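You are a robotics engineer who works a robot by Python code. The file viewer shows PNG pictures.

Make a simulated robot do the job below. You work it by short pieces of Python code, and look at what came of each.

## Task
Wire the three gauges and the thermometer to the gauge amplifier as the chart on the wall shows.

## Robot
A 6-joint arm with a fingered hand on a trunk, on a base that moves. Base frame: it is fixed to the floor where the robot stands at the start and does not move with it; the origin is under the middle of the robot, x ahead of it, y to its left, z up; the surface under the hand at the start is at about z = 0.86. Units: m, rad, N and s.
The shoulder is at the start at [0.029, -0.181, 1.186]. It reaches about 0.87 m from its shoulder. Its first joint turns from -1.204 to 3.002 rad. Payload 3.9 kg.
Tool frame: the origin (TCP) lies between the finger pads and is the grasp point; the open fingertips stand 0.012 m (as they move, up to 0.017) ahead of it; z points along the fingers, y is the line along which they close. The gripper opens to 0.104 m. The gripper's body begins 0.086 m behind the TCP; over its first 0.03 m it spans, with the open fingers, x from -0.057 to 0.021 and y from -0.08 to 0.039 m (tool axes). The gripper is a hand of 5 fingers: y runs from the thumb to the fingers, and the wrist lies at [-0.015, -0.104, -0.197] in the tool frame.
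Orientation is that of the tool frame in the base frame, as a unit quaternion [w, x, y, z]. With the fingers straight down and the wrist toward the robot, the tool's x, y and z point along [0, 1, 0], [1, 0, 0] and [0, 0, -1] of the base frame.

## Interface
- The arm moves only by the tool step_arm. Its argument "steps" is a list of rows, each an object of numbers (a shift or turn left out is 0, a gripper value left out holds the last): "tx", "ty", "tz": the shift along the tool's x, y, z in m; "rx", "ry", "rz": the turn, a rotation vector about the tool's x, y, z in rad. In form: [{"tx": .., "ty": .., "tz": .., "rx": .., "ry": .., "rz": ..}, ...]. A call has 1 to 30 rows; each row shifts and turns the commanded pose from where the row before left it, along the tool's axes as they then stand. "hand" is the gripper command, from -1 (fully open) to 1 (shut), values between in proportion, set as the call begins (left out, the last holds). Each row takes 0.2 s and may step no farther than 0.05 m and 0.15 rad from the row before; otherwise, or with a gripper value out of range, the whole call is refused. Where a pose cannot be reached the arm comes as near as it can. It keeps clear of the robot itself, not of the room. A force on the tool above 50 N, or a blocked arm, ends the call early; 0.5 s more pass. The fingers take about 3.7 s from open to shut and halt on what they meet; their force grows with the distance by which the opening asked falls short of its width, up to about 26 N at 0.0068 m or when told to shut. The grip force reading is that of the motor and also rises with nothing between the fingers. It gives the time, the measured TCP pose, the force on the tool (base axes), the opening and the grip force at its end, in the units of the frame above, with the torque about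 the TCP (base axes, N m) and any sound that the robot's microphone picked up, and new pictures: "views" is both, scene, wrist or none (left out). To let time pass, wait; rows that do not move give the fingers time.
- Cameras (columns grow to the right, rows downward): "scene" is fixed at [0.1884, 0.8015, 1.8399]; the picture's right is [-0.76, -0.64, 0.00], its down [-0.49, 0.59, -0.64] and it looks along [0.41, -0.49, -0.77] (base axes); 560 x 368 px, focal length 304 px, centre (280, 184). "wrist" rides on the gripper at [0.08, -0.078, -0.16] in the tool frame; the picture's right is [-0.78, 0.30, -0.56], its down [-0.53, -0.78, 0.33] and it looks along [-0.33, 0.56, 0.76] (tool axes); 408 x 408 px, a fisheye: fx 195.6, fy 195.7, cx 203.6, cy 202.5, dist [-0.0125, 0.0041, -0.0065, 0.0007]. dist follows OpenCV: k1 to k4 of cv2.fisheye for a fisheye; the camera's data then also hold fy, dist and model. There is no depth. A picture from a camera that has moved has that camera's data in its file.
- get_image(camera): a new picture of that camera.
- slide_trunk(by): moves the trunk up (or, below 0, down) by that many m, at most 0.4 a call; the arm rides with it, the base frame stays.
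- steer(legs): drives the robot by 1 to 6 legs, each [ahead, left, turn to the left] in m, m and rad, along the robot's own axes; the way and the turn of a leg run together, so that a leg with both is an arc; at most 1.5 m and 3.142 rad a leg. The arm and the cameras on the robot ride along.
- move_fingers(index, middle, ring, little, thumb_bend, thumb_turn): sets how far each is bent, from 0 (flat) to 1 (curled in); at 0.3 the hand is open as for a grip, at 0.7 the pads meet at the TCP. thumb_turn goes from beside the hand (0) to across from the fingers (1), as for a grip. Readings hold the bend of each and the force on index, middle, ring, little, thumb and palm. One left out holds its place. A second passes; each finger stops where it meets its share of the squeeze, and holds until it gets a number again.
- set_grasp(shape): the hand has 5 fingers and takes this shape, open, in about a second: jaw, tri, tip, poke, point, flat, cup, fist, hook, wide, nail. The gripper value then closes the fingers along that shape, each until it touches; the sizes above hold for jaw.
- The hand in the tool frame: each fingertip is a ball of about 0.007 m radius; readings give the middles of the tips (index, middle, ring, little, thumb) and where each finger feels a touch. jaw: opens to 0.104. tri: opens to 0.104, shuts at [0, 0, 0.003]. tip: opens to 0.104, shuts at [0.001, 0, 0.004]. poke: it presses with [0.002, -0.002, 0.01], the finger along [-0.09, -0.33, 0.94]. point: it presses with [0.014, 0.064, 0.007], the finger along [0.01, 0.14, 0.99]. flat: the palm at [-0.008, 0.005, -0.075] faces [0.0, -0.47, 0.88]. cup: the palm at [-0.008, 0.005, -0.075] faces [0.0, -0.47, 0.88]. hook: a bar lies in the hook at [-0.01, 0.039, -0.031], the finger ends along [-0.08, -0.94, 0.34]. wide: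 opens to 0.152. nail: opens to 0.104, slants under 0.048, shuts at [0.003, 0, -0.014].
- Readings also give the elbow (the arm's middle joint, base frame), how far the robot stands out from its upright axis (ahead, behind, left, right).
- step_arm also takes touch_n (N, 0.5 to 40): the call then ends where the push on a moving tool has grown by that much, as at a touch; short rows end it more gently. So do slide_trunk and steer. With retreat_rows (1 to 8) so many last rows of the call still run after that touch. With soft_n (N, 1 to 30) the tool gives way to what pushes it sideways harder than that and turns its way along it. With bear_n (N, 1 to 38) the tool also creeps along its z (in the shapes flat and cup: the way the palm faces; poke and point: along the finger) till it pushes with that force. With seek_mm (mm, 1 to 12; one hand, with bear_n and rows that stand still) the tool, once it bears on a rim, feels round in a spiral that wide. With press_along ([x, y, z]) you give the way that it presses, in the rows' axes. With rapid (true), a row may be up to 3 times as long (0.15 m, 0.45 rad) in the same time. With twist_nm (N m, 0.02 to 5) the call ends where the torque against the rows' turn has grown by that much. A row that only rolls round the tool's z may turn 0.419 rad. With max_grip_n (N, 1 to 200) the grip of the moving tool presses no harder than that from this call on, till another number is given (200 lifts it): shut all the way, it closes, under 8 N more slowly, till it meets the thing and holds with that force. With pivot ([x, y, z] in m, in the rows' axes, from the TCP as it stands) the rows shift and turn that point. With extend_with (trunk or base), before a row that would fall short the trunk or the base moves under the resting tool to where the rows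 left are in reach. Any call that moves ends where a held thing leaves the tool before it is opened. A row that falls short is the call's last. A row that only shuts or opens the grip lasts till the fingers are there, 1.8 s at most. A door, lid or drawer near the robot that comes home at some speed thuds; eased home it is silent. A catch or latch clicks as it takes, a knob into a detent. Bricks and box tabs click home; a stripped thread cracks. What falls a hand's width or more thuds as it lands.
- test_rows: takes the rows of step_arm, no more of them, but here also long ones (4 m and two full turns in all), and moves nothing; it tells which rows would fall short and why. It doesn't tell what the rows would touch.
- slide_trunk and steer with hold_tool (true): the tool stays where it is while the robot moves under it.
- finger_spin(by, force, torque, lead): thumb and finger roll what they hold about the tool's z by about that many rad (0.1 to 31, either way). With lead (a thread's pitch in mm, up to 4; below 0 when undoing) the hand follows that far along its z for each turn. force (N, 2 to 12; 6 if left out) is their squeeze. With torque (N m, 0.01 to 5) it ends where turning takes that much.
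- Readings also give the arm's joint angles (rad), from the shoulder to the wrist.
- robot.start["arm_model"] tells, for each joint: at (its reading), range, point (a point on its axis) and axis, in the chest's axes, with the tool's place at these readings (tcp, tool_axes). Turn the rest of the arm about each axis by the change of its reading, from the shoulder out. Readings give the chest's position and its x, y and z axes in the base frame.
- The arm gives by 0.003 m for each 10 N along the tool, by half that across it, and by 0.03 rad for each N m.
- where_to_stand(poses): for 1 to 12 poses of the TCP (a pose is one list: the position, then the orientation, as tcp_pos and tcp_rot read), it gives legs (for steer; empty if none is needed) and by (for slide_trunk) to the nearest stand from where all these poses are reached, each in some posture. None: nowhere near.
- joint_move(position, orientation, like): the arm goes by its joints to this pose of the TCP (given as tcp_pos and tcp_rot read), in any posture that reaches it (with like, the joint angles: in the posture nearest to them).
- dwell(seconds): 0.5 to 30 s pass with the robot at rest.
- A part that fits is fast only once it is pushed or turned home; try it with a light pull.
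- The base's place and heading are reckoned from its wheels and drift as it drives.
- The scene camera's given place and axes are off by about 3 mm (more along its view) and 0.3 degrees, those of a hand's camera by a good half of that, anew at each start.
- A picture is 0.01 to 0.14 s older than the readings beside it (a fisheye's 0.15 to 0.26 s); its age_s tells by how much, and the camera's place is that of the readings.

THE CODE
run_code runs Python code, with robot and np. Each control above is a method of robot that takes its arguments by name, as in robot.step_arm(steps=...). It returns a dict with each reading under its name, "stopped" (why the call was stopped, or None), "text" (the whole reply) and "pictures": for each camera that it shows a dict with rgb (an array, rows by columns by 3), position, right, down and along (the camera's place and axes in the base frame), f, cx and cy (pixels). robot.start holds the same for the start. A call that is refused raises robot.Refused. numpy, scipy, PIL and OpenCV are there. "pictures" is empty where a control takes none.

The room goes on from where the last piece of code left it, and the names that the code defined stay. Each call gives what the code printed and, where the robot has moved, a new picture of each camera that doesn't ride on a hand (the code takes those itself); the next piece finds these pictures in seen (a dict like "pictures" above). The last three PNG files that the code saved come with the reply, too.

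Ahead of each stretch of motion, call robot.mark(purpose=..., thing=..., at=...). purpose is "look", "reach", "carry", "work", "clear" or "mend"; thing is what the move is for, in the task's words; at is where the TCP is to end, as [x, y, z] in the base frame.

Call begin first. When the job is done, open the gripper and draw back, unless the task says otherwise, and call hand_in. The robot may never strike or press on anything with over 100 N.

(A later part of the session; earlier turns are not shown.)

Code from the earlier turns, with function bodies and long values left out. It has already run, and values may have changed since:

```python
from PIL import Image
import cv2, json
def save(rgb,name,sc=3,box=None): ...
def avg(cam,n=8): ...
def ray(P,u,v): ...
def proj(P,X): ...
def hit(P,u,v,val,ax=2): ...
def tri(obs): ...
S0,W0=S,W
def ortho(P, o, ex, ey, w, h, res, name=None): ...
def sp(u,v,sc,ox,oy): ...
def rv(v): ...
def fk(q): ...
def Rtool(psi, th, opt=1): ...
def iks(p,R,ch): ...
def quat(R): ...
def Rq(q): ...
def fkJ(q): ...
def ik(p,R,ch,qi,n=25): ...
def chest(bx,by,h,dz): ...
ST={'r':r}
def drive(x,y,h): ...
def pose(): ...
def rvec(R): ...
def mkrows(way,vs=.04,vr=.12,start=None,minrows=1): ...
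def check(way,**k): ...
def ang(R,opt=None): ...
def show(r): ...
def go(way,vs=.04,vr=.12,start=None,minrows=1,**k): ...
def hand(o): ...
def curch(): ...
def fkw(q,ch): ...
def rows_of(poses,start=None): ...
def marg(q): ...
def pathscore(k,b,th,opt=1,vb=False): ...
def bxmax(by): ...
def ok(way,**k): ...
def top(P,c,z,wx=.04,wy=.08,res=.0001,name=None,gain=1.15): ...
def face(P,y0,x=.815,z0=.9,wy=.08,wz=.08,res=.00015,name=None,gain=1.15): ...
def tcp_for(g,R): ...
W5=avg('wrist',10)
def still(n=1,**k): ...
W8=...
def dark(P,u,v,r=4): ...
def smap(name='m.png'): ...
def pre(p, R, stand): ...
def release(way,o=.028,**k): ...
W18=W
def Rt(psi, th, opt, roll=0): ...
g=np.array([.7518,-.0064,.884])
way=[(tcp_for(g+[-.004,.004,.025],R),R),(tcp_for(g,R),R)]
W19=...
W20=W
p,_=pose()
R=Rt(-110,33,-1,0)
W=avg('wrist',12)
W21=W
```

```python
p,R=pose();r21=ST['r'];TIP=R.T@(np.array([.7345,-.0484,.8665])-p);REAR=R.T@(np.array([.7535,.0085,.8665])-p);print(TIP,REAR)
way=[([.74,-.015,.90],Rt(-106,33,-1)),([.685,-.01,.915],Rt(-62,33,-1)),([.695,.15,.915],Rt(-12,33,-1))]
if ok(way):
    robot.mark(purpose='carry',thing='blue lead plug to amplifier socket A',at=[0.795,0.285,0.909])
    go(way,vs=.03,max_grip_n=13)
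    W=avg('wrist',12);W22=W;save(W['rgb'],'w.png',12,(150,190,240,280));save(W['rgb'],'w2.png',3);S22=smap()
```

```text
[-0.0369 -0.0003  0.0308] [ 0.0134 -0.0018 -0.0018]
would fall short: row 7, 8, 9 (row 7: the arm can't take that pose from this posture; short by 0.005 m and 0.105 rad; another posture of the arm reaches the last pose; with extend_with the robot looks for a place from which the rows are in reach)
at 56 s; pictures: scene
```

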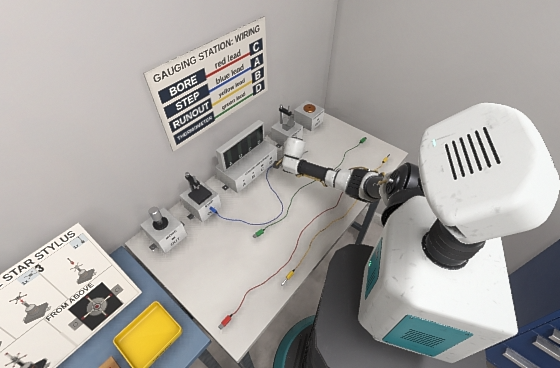

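```python
check(way,vs=.03)
way=[([.74,-.005,.90],Rt(-106,33,-1)),([.685,.035,.915],Rt(-62,33,-1)),([.695,.16,.915],Rt(-12,33,-1))]
check(way,vs=.03)
```

```text
0 [ 0.747 -0.009  0.885] [ 0.17  0.7   0.    1.11 -0.13 -1.06  0.53] e0.000 elb [0.37 0.14 1.09] wr [0.68 0.11 1.06]
3 [ 0.715 -0.014  0.909] [-0.26  0.97  0.    1.47  0.12 -0.9   0.57] e0.000 elb [0.31 0.05 1.15] wr [0.61 0.08 1.08]
6 [ 0.689 -0.012  0.915] [-0.93  1.46  0.    1.48 -0.26 -0.41  1.42] e0.007 elb [0.32 0.   1.27] wr [0.56 0.05 1.08]
9 [0.685 0.001 0.915] [-0.8   1.35  0.    1.28 -0.74  0.01  1.52] e0.036 elb [0.32 0.   1.27] wr [0.56 0.02 1.08]
12 [0.687 0.06  0.915] [-0.85  1.36  0.    1.49  0.13  0.08  0.42] e0.032 elb [0.31 0.   1.25] wr [0.56 0.02 1.07]
15 [0.694 0.139 0.915] [-0.87  1.46  0.    1.65  0.51  0.17 -0.09] e0.000 elb [0.34 0.01 1.29] wr [0.58 0.06 1.09]
16 [0.695 0.15  0.915] [-0.9   1.54  0.    1.71  0.83  0.17 -0.37] e0.000 elb [0.36 0.01 1.31] wr [0.58 0.07 1.09]
17 would fall short: row 7, 8, 9, 10 (row 7: the arm can't take that pose from this posture; short by 0.005 m and 0.07 rad; another posture of the arm reaches the last pose; with extend_with the robot looks for a place from which the rows are in reach)
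fingertips at the last pose, as now bent (base frame): [[0.699, 0.16, 0.909], [0.674, 0.15, 0.963], [0.682, 0.145, 0.978], [0.689, 0.143, 0.988], [0.695, 0.14, 0.912]]
0 [ 0.746 -0.004  0.886] [ 0.17  0.7   0.    1.13 -0.13 -1.07  0.53] e0.000 elb [0.37 0.14 1.09] wr [0.68 0.12 1.06]
3 [0.712 0.003 0.91 ] [-0.28  0.97  0.    1.52  0.1  -0.92  0.57] e0.000 elb [0.3  0.05 1.15] wr [0.61 0.1  1.08]
6 [0.687 0.027 0.915] [-0.86  1.41  0.    1.6  -0.19 -0.5   1.23] e0.004 elb [0.33 0.   1.28] wr [0.56 0.08 1.09]
9 [0.685 0.06  0.915] [-0.84  1.41  0.    1.46 -0.76 -0.15  1.55] e0.015 elb [0.33 0.   1.28] wr [0.55 0.07 1.08]
12 [0.688 0.112 0.915] [-0.75  1.31  0.    1.54 -0.19  0.09  0.62] e0.009 elb [0.31 0.   1.25] wr [0.56 0.06 1.08]
15 [0.695 0.16  0.915] [-0.52  1.19  0.    1.41 -0.81  0.44  0.95] e0.000 elb [0.31 0.02 1.22] wr [0.58 0.08 1.09]
16 would fall short: row 7, 8, 9, 10 (row 7: the arm can't take that pose from this posture; short by 0.005 m and 0.052 rad; another posture of the arm reaches the last pose; with extend_with the robot looks for a place from which the rows are in reach)
fingertips at the last pose, as now bent (base frame): [[0.699, 0.171, 0.909], [0.674, 0.161, 0.963], [0.682, 0.156, 0.978], [0.689, 0.153, 0.988], [0.695, 0.15, 0.911]]
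at 56 s; pictures: scene
```

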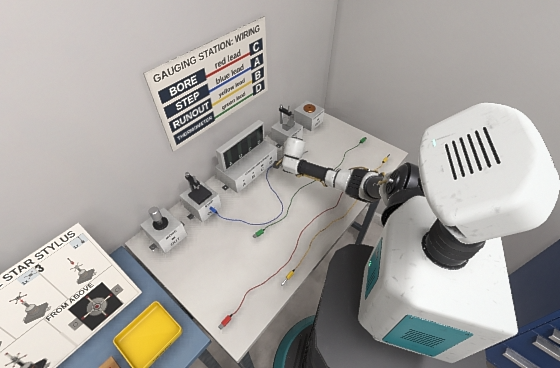

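```python
way=[([.745,.005,.90],Rt(-106,33,-1)),([.715,.11,.92],Rt(-62,33,-1)),([.72,.27,.912],Rt(-3,33,-1))]
check(way,vs=.03)
```

```text
0 [ 0.748 -0.     0.886] [ 0.18  0.69  0.    1.12 -0.14 -1.08  0.52] e0.000 elb [0.37 0.15 1.09] wr [0.68 0.12 1.06]
3 [0.731 0.038 0.913] [-0.12  0.83  0.    1.51  0.03 -1.02  0.44] e0.000 elb [0.32 0.09 1.11] wr [0.63 0.13 1.09]
6 [0.717 0.089 0.919] [-0.33  0.94  0.    1.71  0.11 -0.84  0.37] e0.000 elb [0.29 0.05 1.14] wr [0.59 0.14 1.09]
9 [0.715 0.14  0.92 ] [-0.41  0.99  0.    1.79  0.25 -0.64  0.11] e0.000 elb [0.29 0.04 1.16] wr [0.57 0.15 1.09]
12 [0.716 0.192 0.919] [-0.37  0.99  0.    1.84  0.61 -0.55 -0.41] e0.000 elb [0.29 0.04 1.16] wr [0.58 0.15 1.09]
15 [0.718 0.247 0.915] [-0.23  0.94  0.    1.83  1.08 -0.68 -1.06] e0.000 elb [0.31 0.06 1.14] wr [0.61 0.16 1.09]
17 [0.72  0.27  0.912] [-0.14  0.89  0.    1.79  1.22 -0.79 -1.29] e0.000 elb [0.32 0.08 1.13] wr [0.62 0.17 1.09]
18 every row is in reach
fingertips at the last pose, as now bent (base frame): [[0.723, 0.281, 0.907], [0.7, 0.267, 0.96], [0.709, 0.263, 0.975], [0.715, 0.262, 0.985], [0.722, 0.26, 0.909]]
at 56 s; pictures: scene
```

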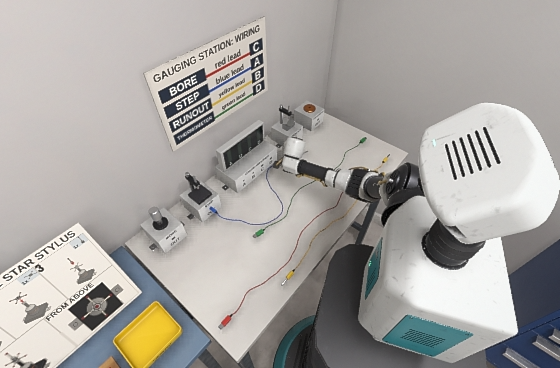

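```python
way=[([.752,-.002,.895],Rt(-102,33,-1)),([.75,.065,.915],Rt(-50,33,-1)),([.725,.17,.915],Rt(-15,33,-1)),([.72,.27,.912],Rt(-3,33,-1))]
check(way,vs=.03)
```

```text
0 [ 0.752 -0.003  0.884] [ 0.18  0.69  0.    1.11 -0.13 -1.04  0.5 ] e0.000 elb [0.37 0.15 1.09] wr [0.68 0.12 1.06]
3 [0.752 0.009 0.906] [-0.06  0.85  0.    1.36  0.1  -0.88  0.33] e0.000 elb [0.33 0.09 1.12] wr [0.64 0.1  1.08]
6 [0.751 0.036 0.913] [-0.25  0.98  0.    1.5   0.3  -0.65  0.15] e0.000 elb [0.31 0.05 1.15] wr [0.62 0.08 1.09]
9 [0.749 0.072 0.915] [-0.36  1.09  0.    1.57  0.61 -0.43 -0.2 ] e0.000 elb [0.31 0.03 1.18] wr [0.61 0.07 1.09]
12 [0.733 0.129 0.915] [-0.44  1.19  0.    1.69  1.06 -0.34 -0.73] e0.000 elb [0.32 0.02 1.21] wr [0.6  0.08 1.09]
15 [0.722 0.206 0.914] [-0.3   1.09  0.    1.76  1.33 -0.56 -1.2 ] e0.000 elb [0.32 0.04 1.18] wr [0.61 0.12 1.09]
18 [0.72  0.27  0.912] [-0.14  0.89  0.    1.79  1.22 -0.79 -1.29] e0.000 elb [0.32 0.08 1.13] wr [0.62 0.17 1.09]
19 every row is in reach
fingertips at the last pose, as now bent (base frame): [[0.723, 0.281, 0.906], [0.7, 0.267, 0.96], [0.709, 0.264, 0.975], [0.715, 0.262, 0.985], [0.722, 0.26, 0.909]]
at 56 s; pictures: scene
```

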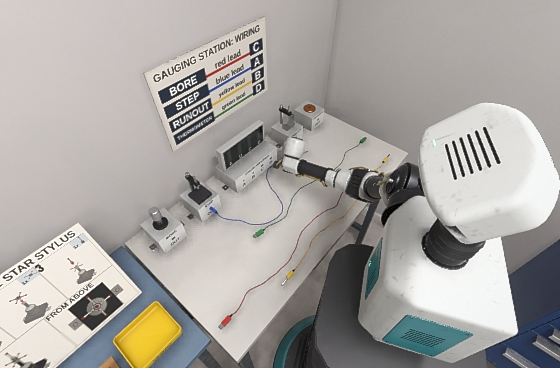

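```python
way=[([.750,-.002,.895],Rt(-102,33,-1)),([.747,.065,.915],Rt(-50,33,-1)),([.722,.19,.912],Rt(-8,33,-1))]
if ok(way,vs=.03):
    robot.mark(purpose='carry',thing='blue lead plug to amplifier socket A',at=[0.795,0.285,0.909])
    go(way,vs=.03,max_grip_n=13)
    W=avg('wrist',12);W22=W;save(W['rgb'],'w.png',12,(150,190,240,280));save(W['rgb'],'w2.png',3);S22=smap()
```

```text
every row is in reach
t 60.1 stop: None p [0.7232, 0.1886, 0.9071] ang [-8.32 33.08  0.2 ] F [-0.2, -0.2, -0.2] T [0.0, 0.02, 0.03] op 0.0079 ff 5.0 [6.0, 0.0, 0.0, 0.1, 5.7, 0.0] tips [0.0007, 0.0117, 0.0041] [0.0013, -0.012, 0.004]
   > touch: [[0.0009, 0.0074, 0.0053], -, -, -, [0.001, -0.0061, 0.0048]]
   > joints allow a turn about the tool's z of: [0.349, -1.92]
at 60 s; pictures: scene, w.png, w2.png, m.png
```

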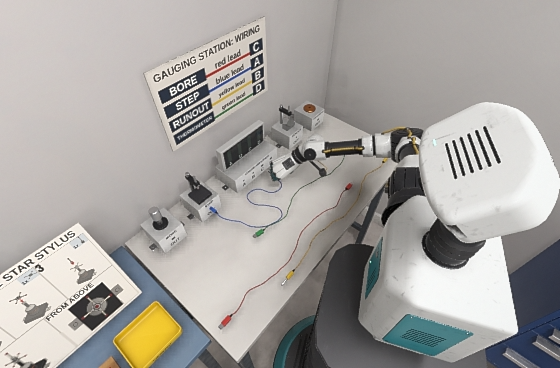

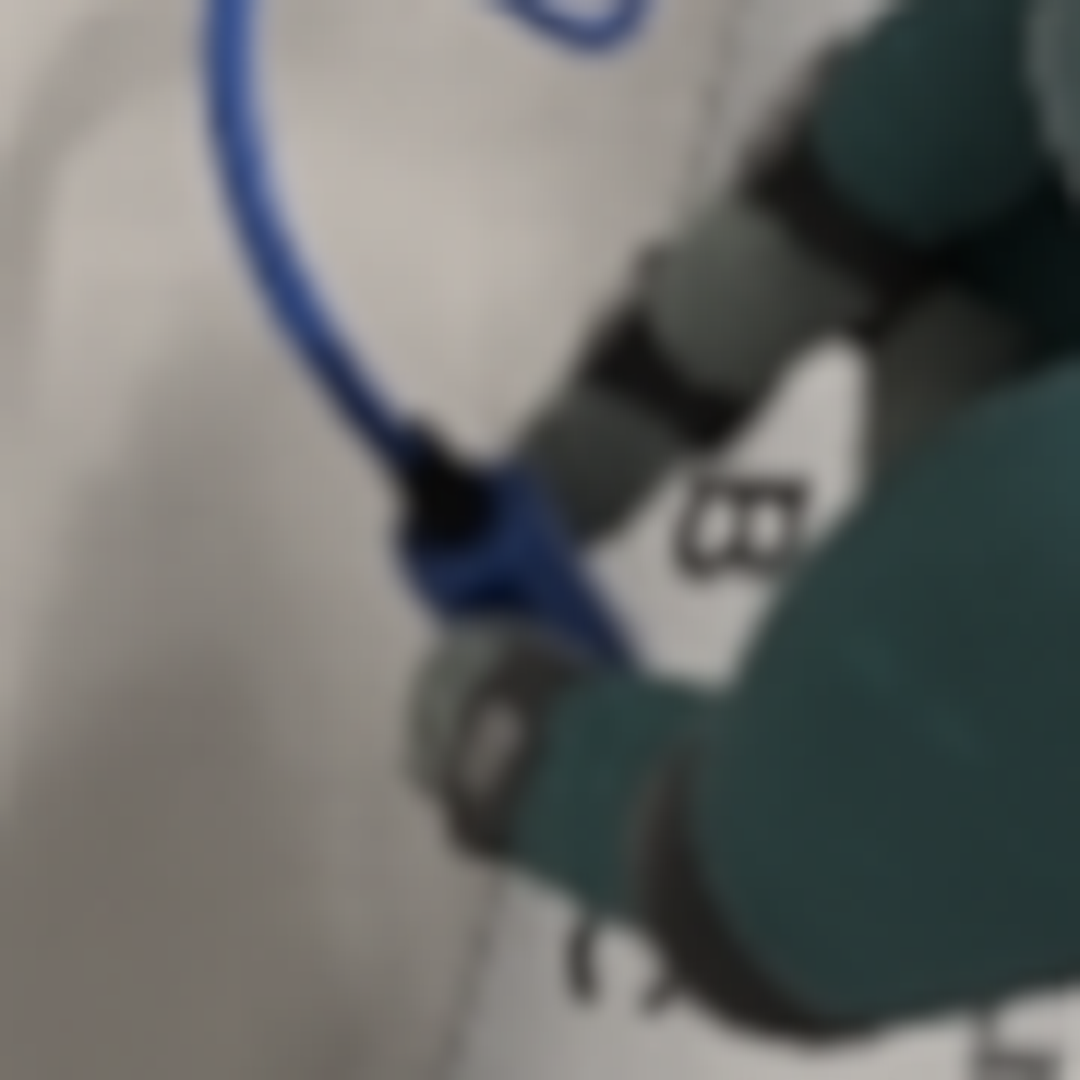

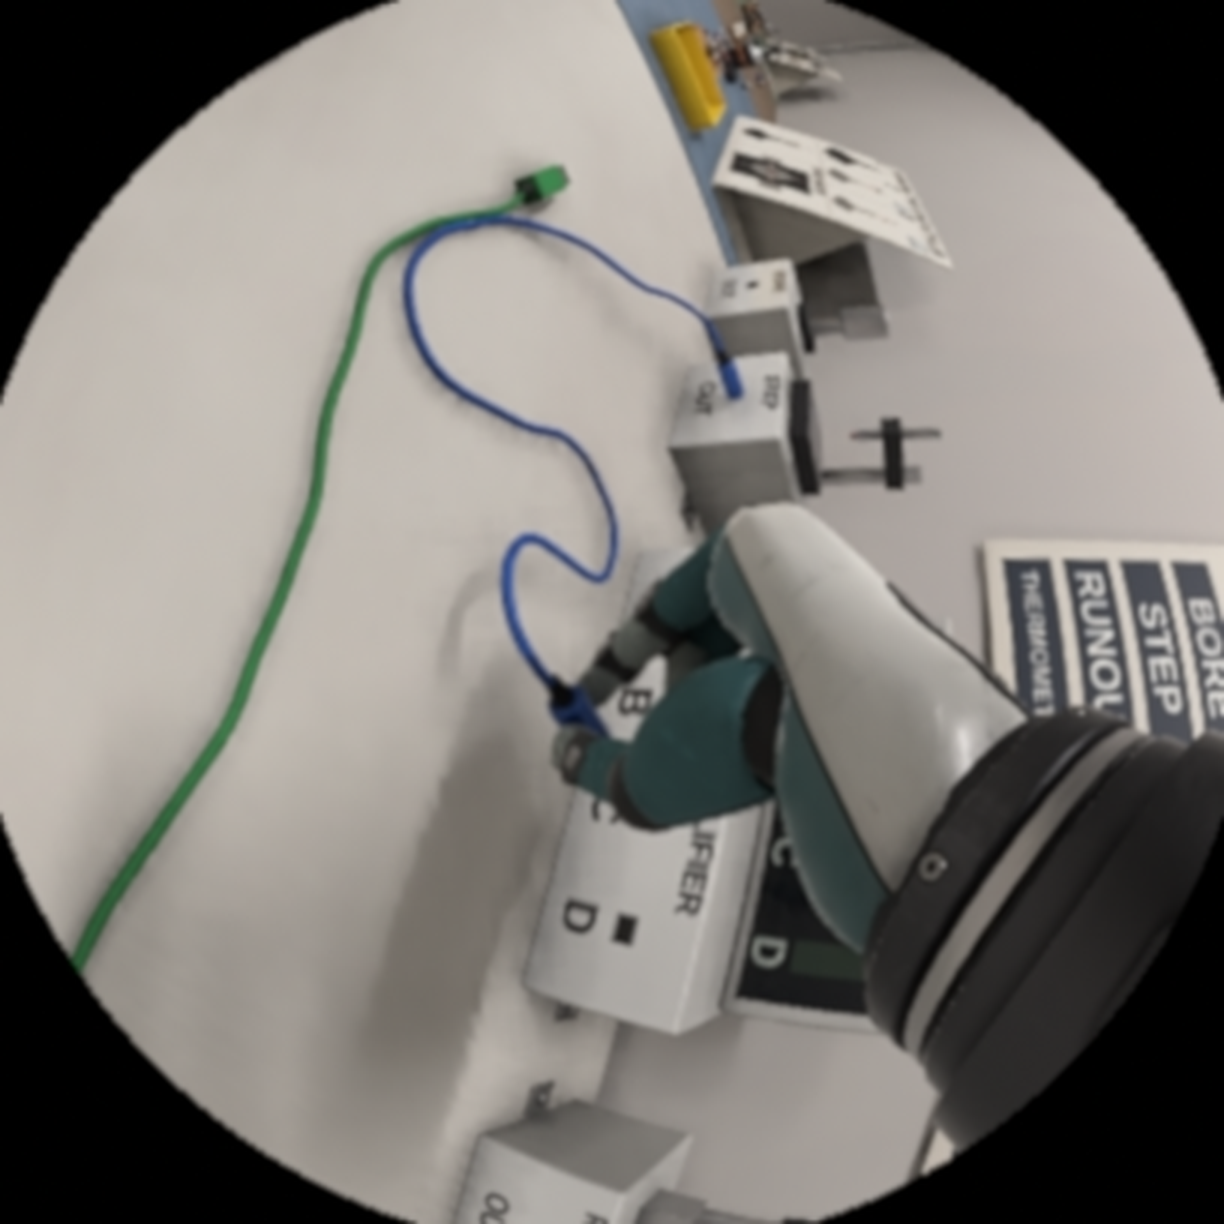

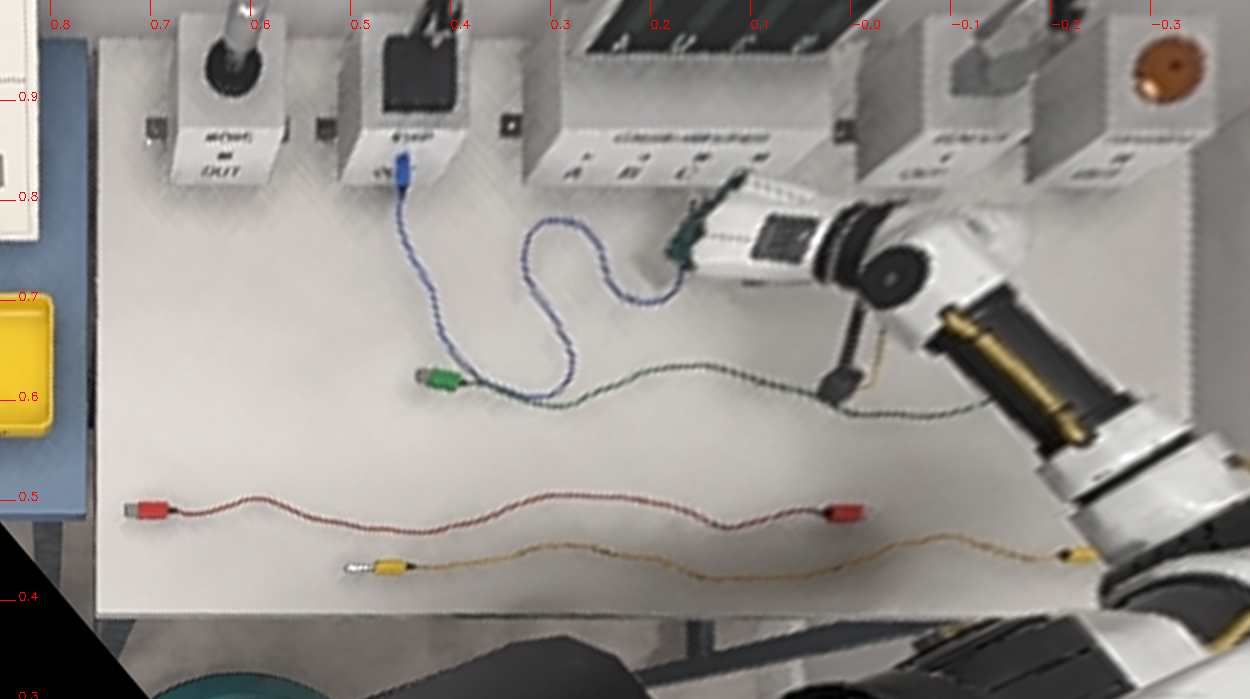

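```python
def szoom(S,X,name='s.png',h=14,marks=()):
    u,v=np.round(proj(S,X)).astype(int);ims=[]
    for P in (S,S0):
        im=cv2.resize(P['rgb'][v-h:v+h,u-h:u+h],None,fx=20,fy=20,interpolation=cv2.INTER_CUBIC)
        for m in marks:
            a=(proj(S,m)-[u-h,v-h]+.5)*20;cv2.drawMarker(im,(int(a[0]),int(a[1])),(255,0,255),0,9)
        ims.append(im)
    Image.fromarray(np.hstack(ims)).save(name)
p,R=pose();szoom(S22,p+R@TIP,marks=[p+R@TIP+[.006,-.002,0],p+R@REAR+[.006,-.002,0]])
face(W22,.17,.809,wy=.22,wz=.1,res=.00018,name='f.png',gain=1.3)
def crop(P,box,sc,g=1):
    im=np.clip(P['rgbf'][box[1]:box[3],box[0]:box[2]]*g,0,255).astype(np.uint8);return cv2.resize(im,None,fx=sc,fy=sc,interpolation=cv2.INTER_CUBIC)
def chroma(P):
    a=P['rgbf'];c=(a[...,2]-a[...,0]);return np.clip(c*4+40,0,255)
A=[np.dstack([chroma(P)]*3) for P in (W20,W21,W22)]
Image.fromarray(np.vstack([np.hstack([crop({'rgbf':a},(178,218,212,254),12) for a in A]),np.hstack([crop(P,(178,218,212,254),12,1.8) for P in (W20,W21,W22)])])).save('w.png')
```

```text
at 60 s; pictures: s.png, f.png, w.png
```

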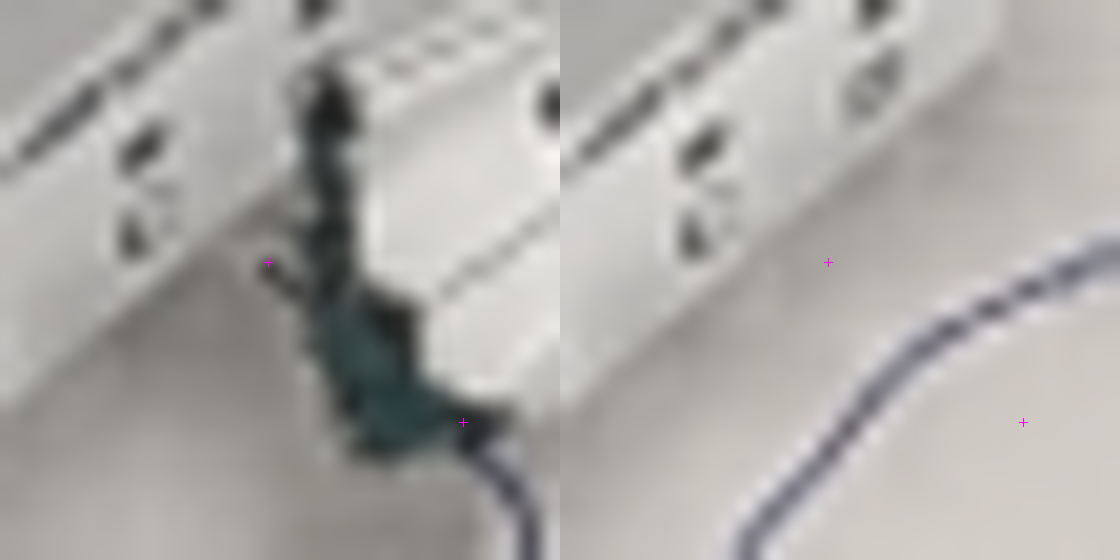

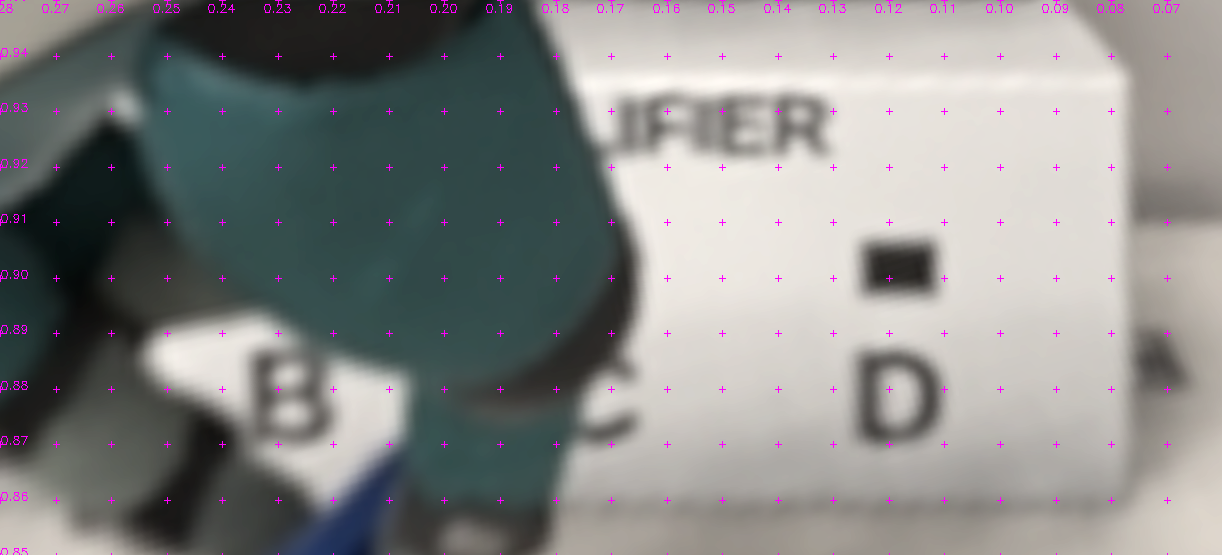

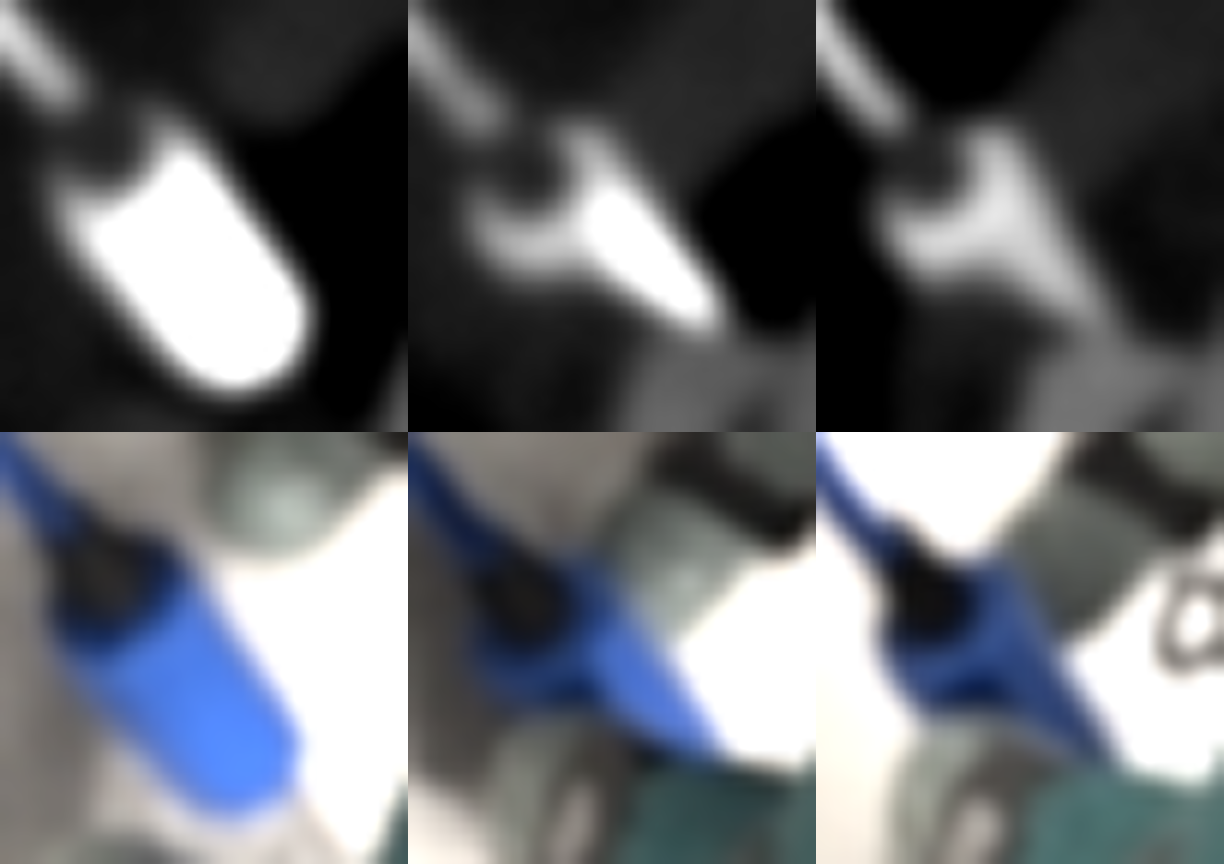

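```python
p,R=pose();TIP=TIP+R.T@np.array([0,-.0019,-.0016])
R=Rt(0,34,-1)
tg=np.array([.797,.2835,.9025])-R@TIP
way=[([.728,.25,.909],Rt(-2,34,-1)),(tg,R)]
if ok(way):
    go(way,vs=.022)
    W=avg('wrist',12);W23=W;S23=smap();p,R=pose();print(p+R@TIP)
    szoom(S23,p+R@TIP,marks=[p+R@TIP+[.006,-.002,0],p+R@REAR+[.006,-.002,0],np.array([.812,.2835,.9025])+[.006,-.002,0]])
    face(W23,.24,.812,wy=.22,wz=.1,res=.00018,name='f.png',gain=1.3)
    Image.fromarray(np.hstack([crop(P,(178,218,212,254),12,1.8) for P in (W21,W22,W23)])).save('w.png')
```

```text
every row is in reach
t 61.9 stop: None p [0.7499, 0.2875, 0.9118] ang [ 0.29 33.72  0.15] F [0.3, 0.6, -0.6] T [0.05, -0.02, -0.01] op 0.0077 ff 5.8 [6.0, 0.1, 0.0, 0.0, 5.9, 0.1] tips [0.0007, 0.0117, 0.0041] [0.0013, -0.012, 0.004]
   > touch: [[0.0009, 0.0071, 0.0056], -, -, -, [0.0021, -0.0061, 0.0049]]
   > joints allow a turn about the tool's z of: [4.189, -1.745]
[0.798  0.2855 0.9051]
at 62 s; pictures: scene, s.png, f.png, w.png
```

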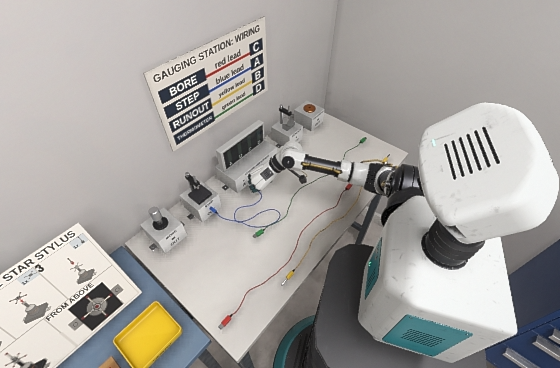

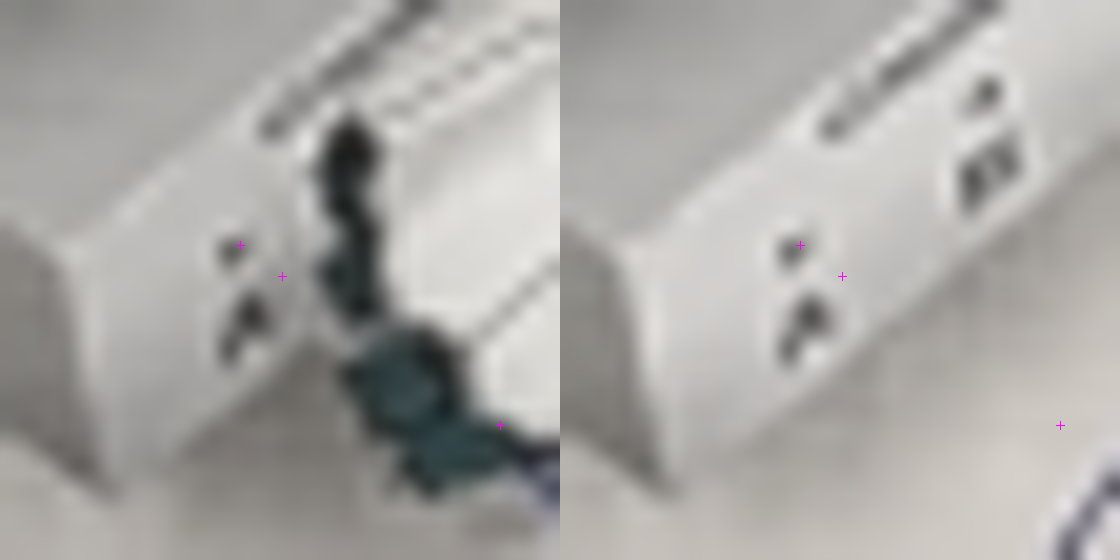

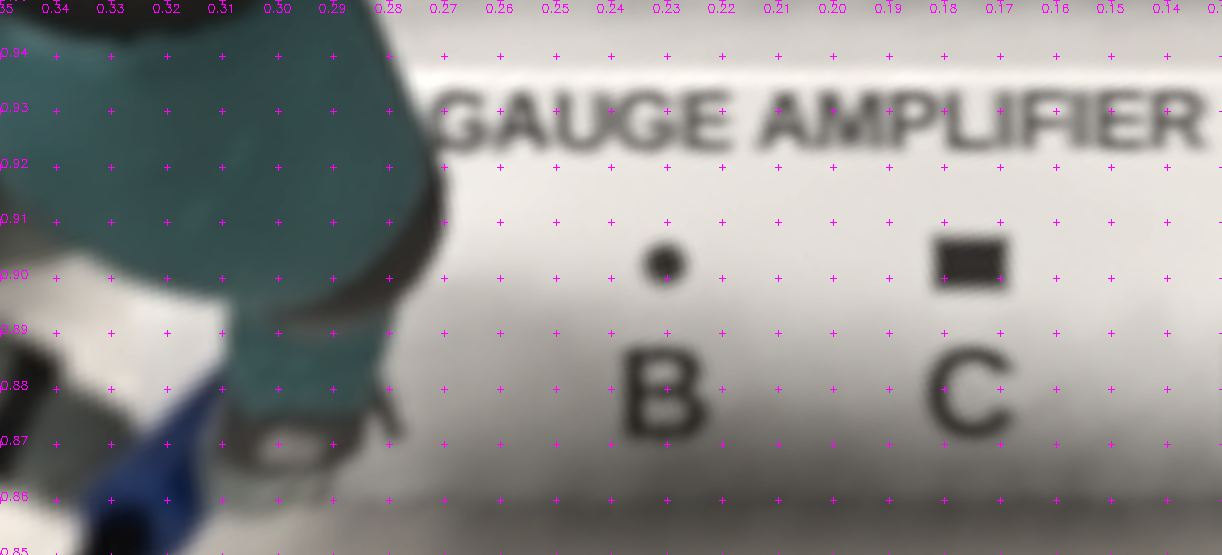

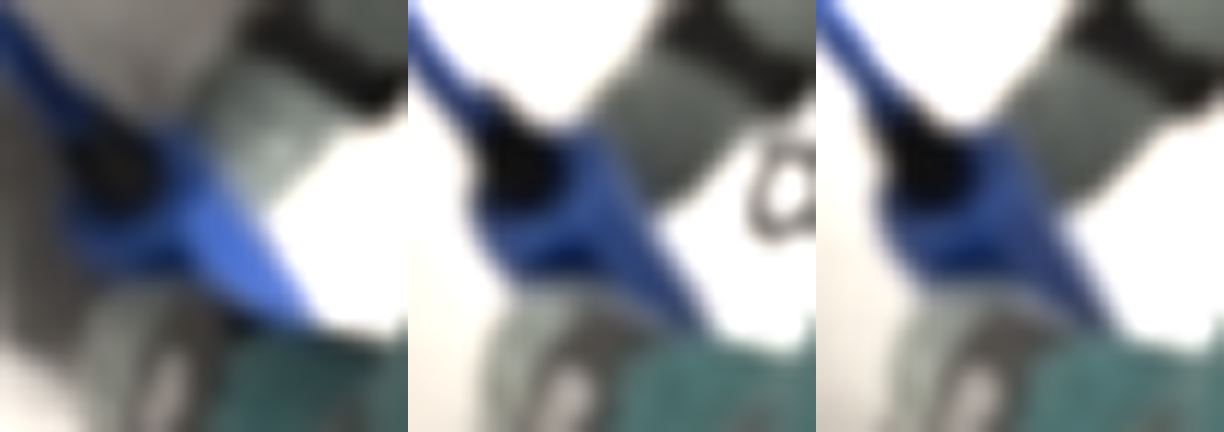

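```python
robot.mark(purpose='work',thing='blue lead plug into amplifier socket A',at=[0.795,0.2875,0.909])
p,R=pose()
r=go([(p+[.008,0,-.0022],R),(p+[.026,-.0003,-.0022],R)],vs=.0025,touch_n=2)
W=avg('wrist',12);W24=W;S24=smap();p,R=pose();print(p+R@TIP)
szoom(S24,p+R@TIP,marks=[p+R@TIP+[.006,-.002,0],p+R@REAR+[.006,-.002,0]])
face(W24,.24,.812,wy=.22,wz=.1,res=.00018,name='f.png',gain=1.3)
Image.fromarray(np.hstack([crop(P,(178,218,212,254),12,1.8) for P in (W21,W23,W24)])).save('w.png')
```

```text
t 64.8 stop: stopped in row 12: the force on the tool changed by as much as was asked; the commanded pose now lies on the row's line, as far along as the tool got p [0.771, 0.2871, 0.9099] ang [ 0.29 33.72  0.15] F [-1.6, -0.3, 0.9] T [0.0, 0.0, 0.0] op 0.0066 ff 7.8 [7.0, 0.1, 0.0, 0.0, 7.5, 0.0] tips [0.0008, 0.0118, 0.0051] [0.0013, -0.012, 0.004]
   > touch: [[0.001, 0.0072, 0.005], -, -, -, [0.0023, -0.0052, 0.0045]]
   > joints allow a turn about the tool's z of: [1.047, -1.745]
   > stopped in row 12: the force on the tool changed by as much as was asked; the commanded pose now lies on the row's line, as far along as the tool got
[0.8191 0.2851 0.9032]
at 65 s; pictures: scene, s.png, f.png, w.png
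```

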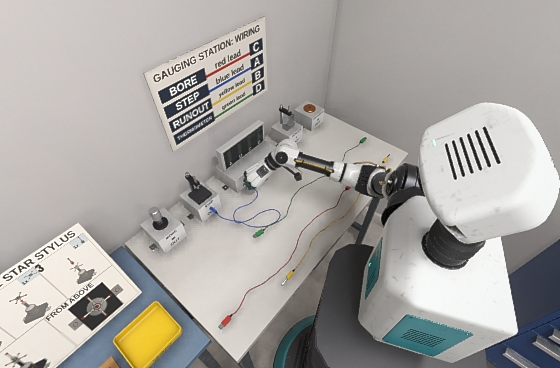

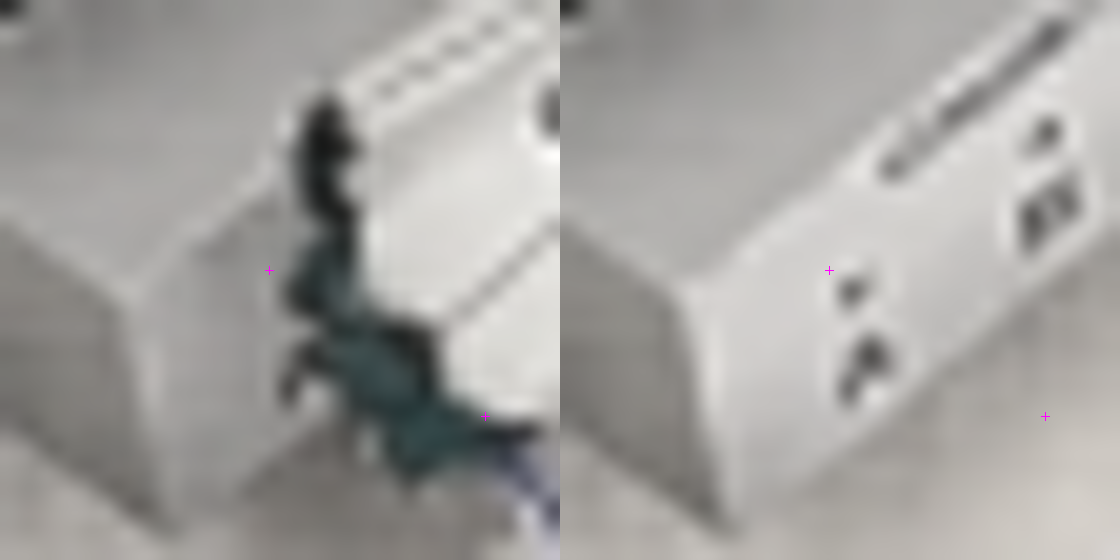

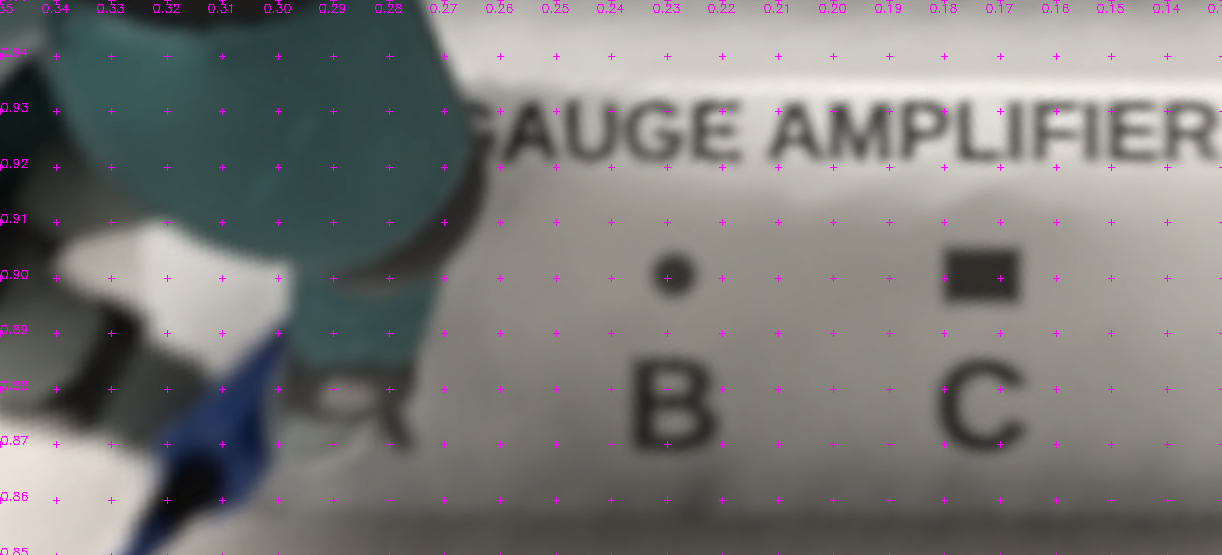

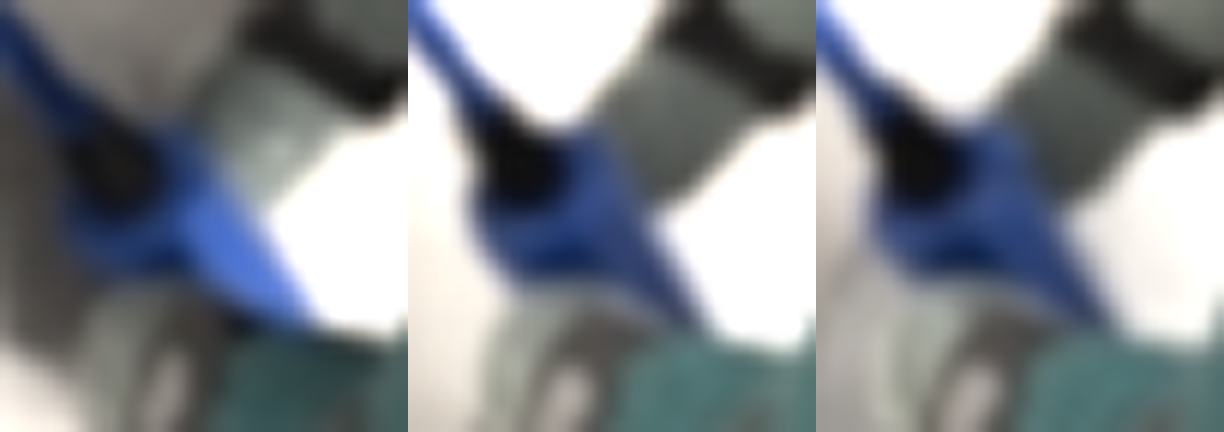

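```python
p,R=pose()
r=go([(p+[-.003,-.0014,-.002],R)],vs=.002)
p,R=pose()
r=go([(p+[.014,0,0],R)],vs=.002,touch_n=3)
W=avg('wrist',12);W25=W;p,R=pose();print(p+R@TIP)
face(W25,.24,.812,wy=.22,wz=.1,res=.00018,name='f.png',gain=1.3)
Image.fromarray(np.hstack([crop(P,(178,218,212,254),12,1.8) for P in (W21,W23,W25)])).save('w.png')
```

```text
t 65.9 stop: None p [0.769, 0.2854, 0.9072] ang [ 0.29 33.72  0.15] F [0.2, 0.3, 0.6] T [-0.02, -0.02, -0.02] op 0.0071 ff 5.9 [6.1, 0.1, 0.0, 0.0, 5.7, 0.0] tips [0.0008, 0.0118, 0.0051] [-0.0004, -0.0121, 0.0028]
   > touch: [[0.0012, 0.0067, 0.0054], -, -, -, [0.001, -0.0057, 0.0049]]
   > joints allow a turn about the tool's z of: [1.047, -1.745]
t 67.3 stop: stopped in row 5: the force on the tool changed by as much as was asked; the commanded pose now lies on the row's line, as far along as the tool got p [0.7712, 0.2845, 0.9076] ang [ 0.29 33.72  0.15] F [-1.0, 0.2, 1.7] T [-0.02, 0.0, 0.01] op 0.006 ff 8.6 [8.3, 0.1, 0.1, 0.0, 8.1, 0.1] tips [0.0008, 0.0118, 0.0051] [-0.0001, -0.0111, 0.0033]
   > touch: [[0.001, 0.0071, 0.0044], -, -, -, [0.0008, -0.006, 0.0047]]
   > joints allow a turn about the tool's z of: [1.047, -1.745]
   > stopped in row 5: the force on the tool changed by as much as was asked; the commanded pose now lies on the row's line, as far along as the tool got
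[0.8193 0.2825 0.9009]
at 67 s; pictures: scene, f.png, w.png
```

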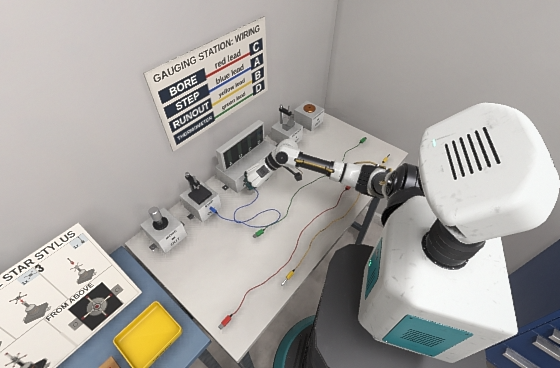

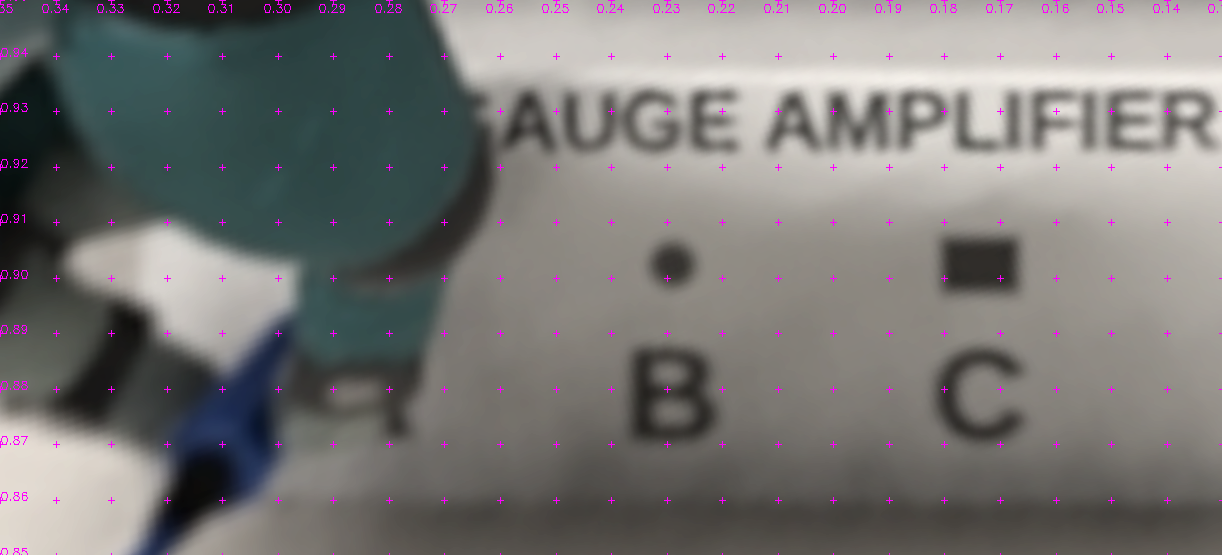

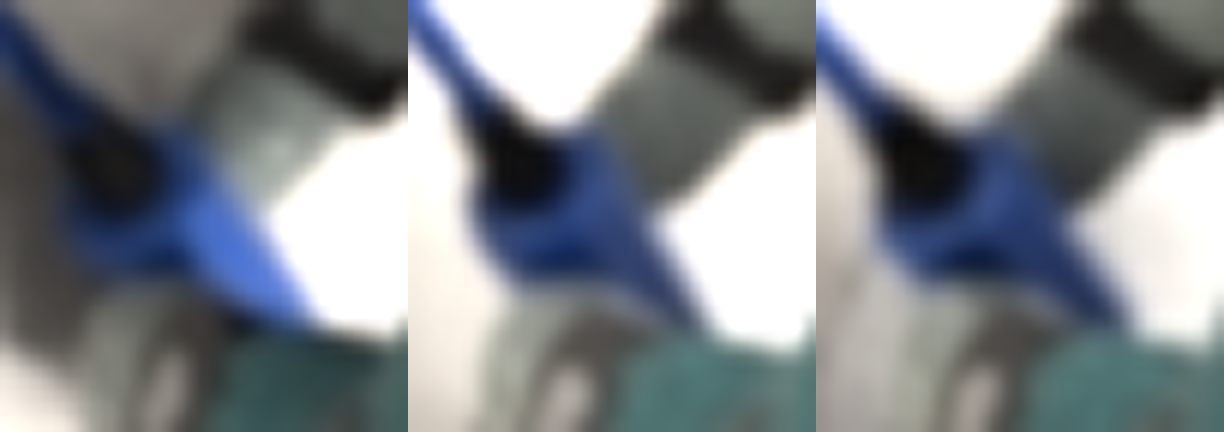

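```python
p,R=pose()
r=go([(p+[-.0005,.0015,.0038],R),(p+[.011,.0015,.0038],R)],vs=.0018,touch_n=4)
W=avg('wrist',12);W26=W;p,R=pose();print(p+R@TIP)
face(W,.24,.812,wy=.22,wz=.1,res=.00018,name='f.png',gain=1.3)
Image.fromarray(np.hstack([crop(P,(178,218,212,254),12,1.8) for P in (W21,W25,W26)])).save('w.png')
```

```text
t 69.1 stop: stopped in row 7: the force on the tool changed by as much as was asked; the commanded pose now lies on the row's line, as far along as the tool got p [0.7736, 0.2852, 0.9106] ang [ 0.29 33.72  0.15] F [-1.5, -1.3, 1.0] T [0.04, 0.0, -0.01] op 0.0066 ff 11.4 [9.3, 0.1, 0.1, 0.0, 10.2, 0.1] tips [0.0014, 0.0103, 0.0036] [0.0012, -0.011, 0.0034]
   > touch: [[0.0019, 0.0073, 0.006], -, -, -, [0.0024, -0.0063, 0.0054]]
   > joints allow a turn about the tool's z of: [1.047, -1.745]
   > stopped in row 7: the force on the tool changed by as much as was asked; the commanded pose now lies on the row's line, as far along as the tool got
[0.8217 0.2832 0.9039]
at 69 s; pictures: scene, f.png, w.png
```

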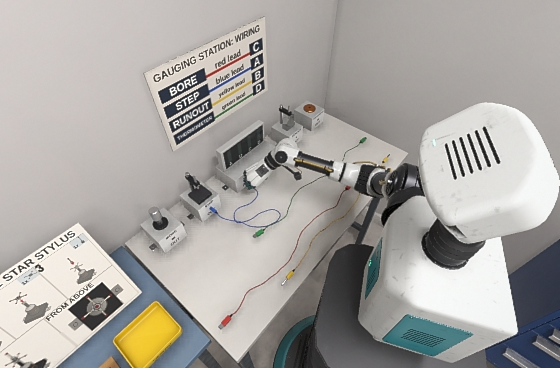

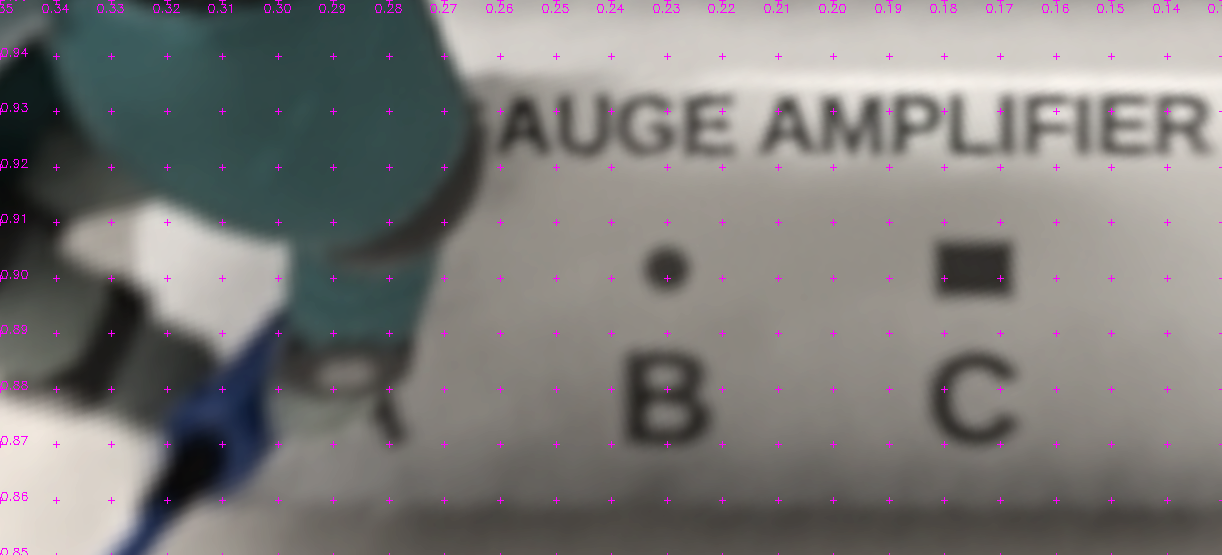

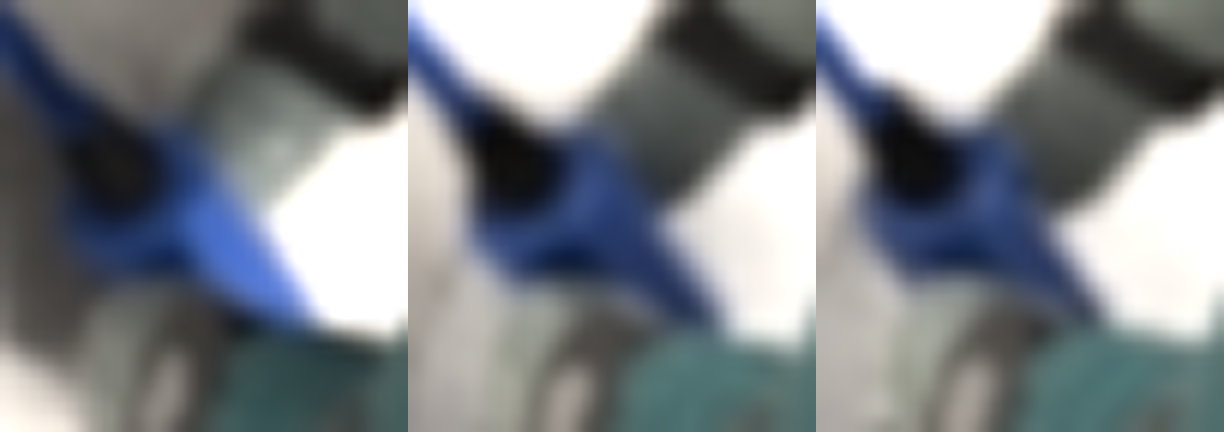

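```python
save(W26['rgb'],'w2.png',3)
Image.fromarray(np.vstack([np.clip(ortho(P,[.812,.72,.95],[0,-1,0],[0,0,-1],1.02,.1,.0008)*1.2,0,255).astype(np.uint8) for P in (W0,W5,W8,W18,W20,W22,W23,W26)])).save('f.png')
S26=avg('scene',3);S26['cx']=279.5;S26['cy']=183.5;szoom(S26,p+R@TIP)
```

```text
at 69 s; pictures: w2.png, f.png, s.png
```

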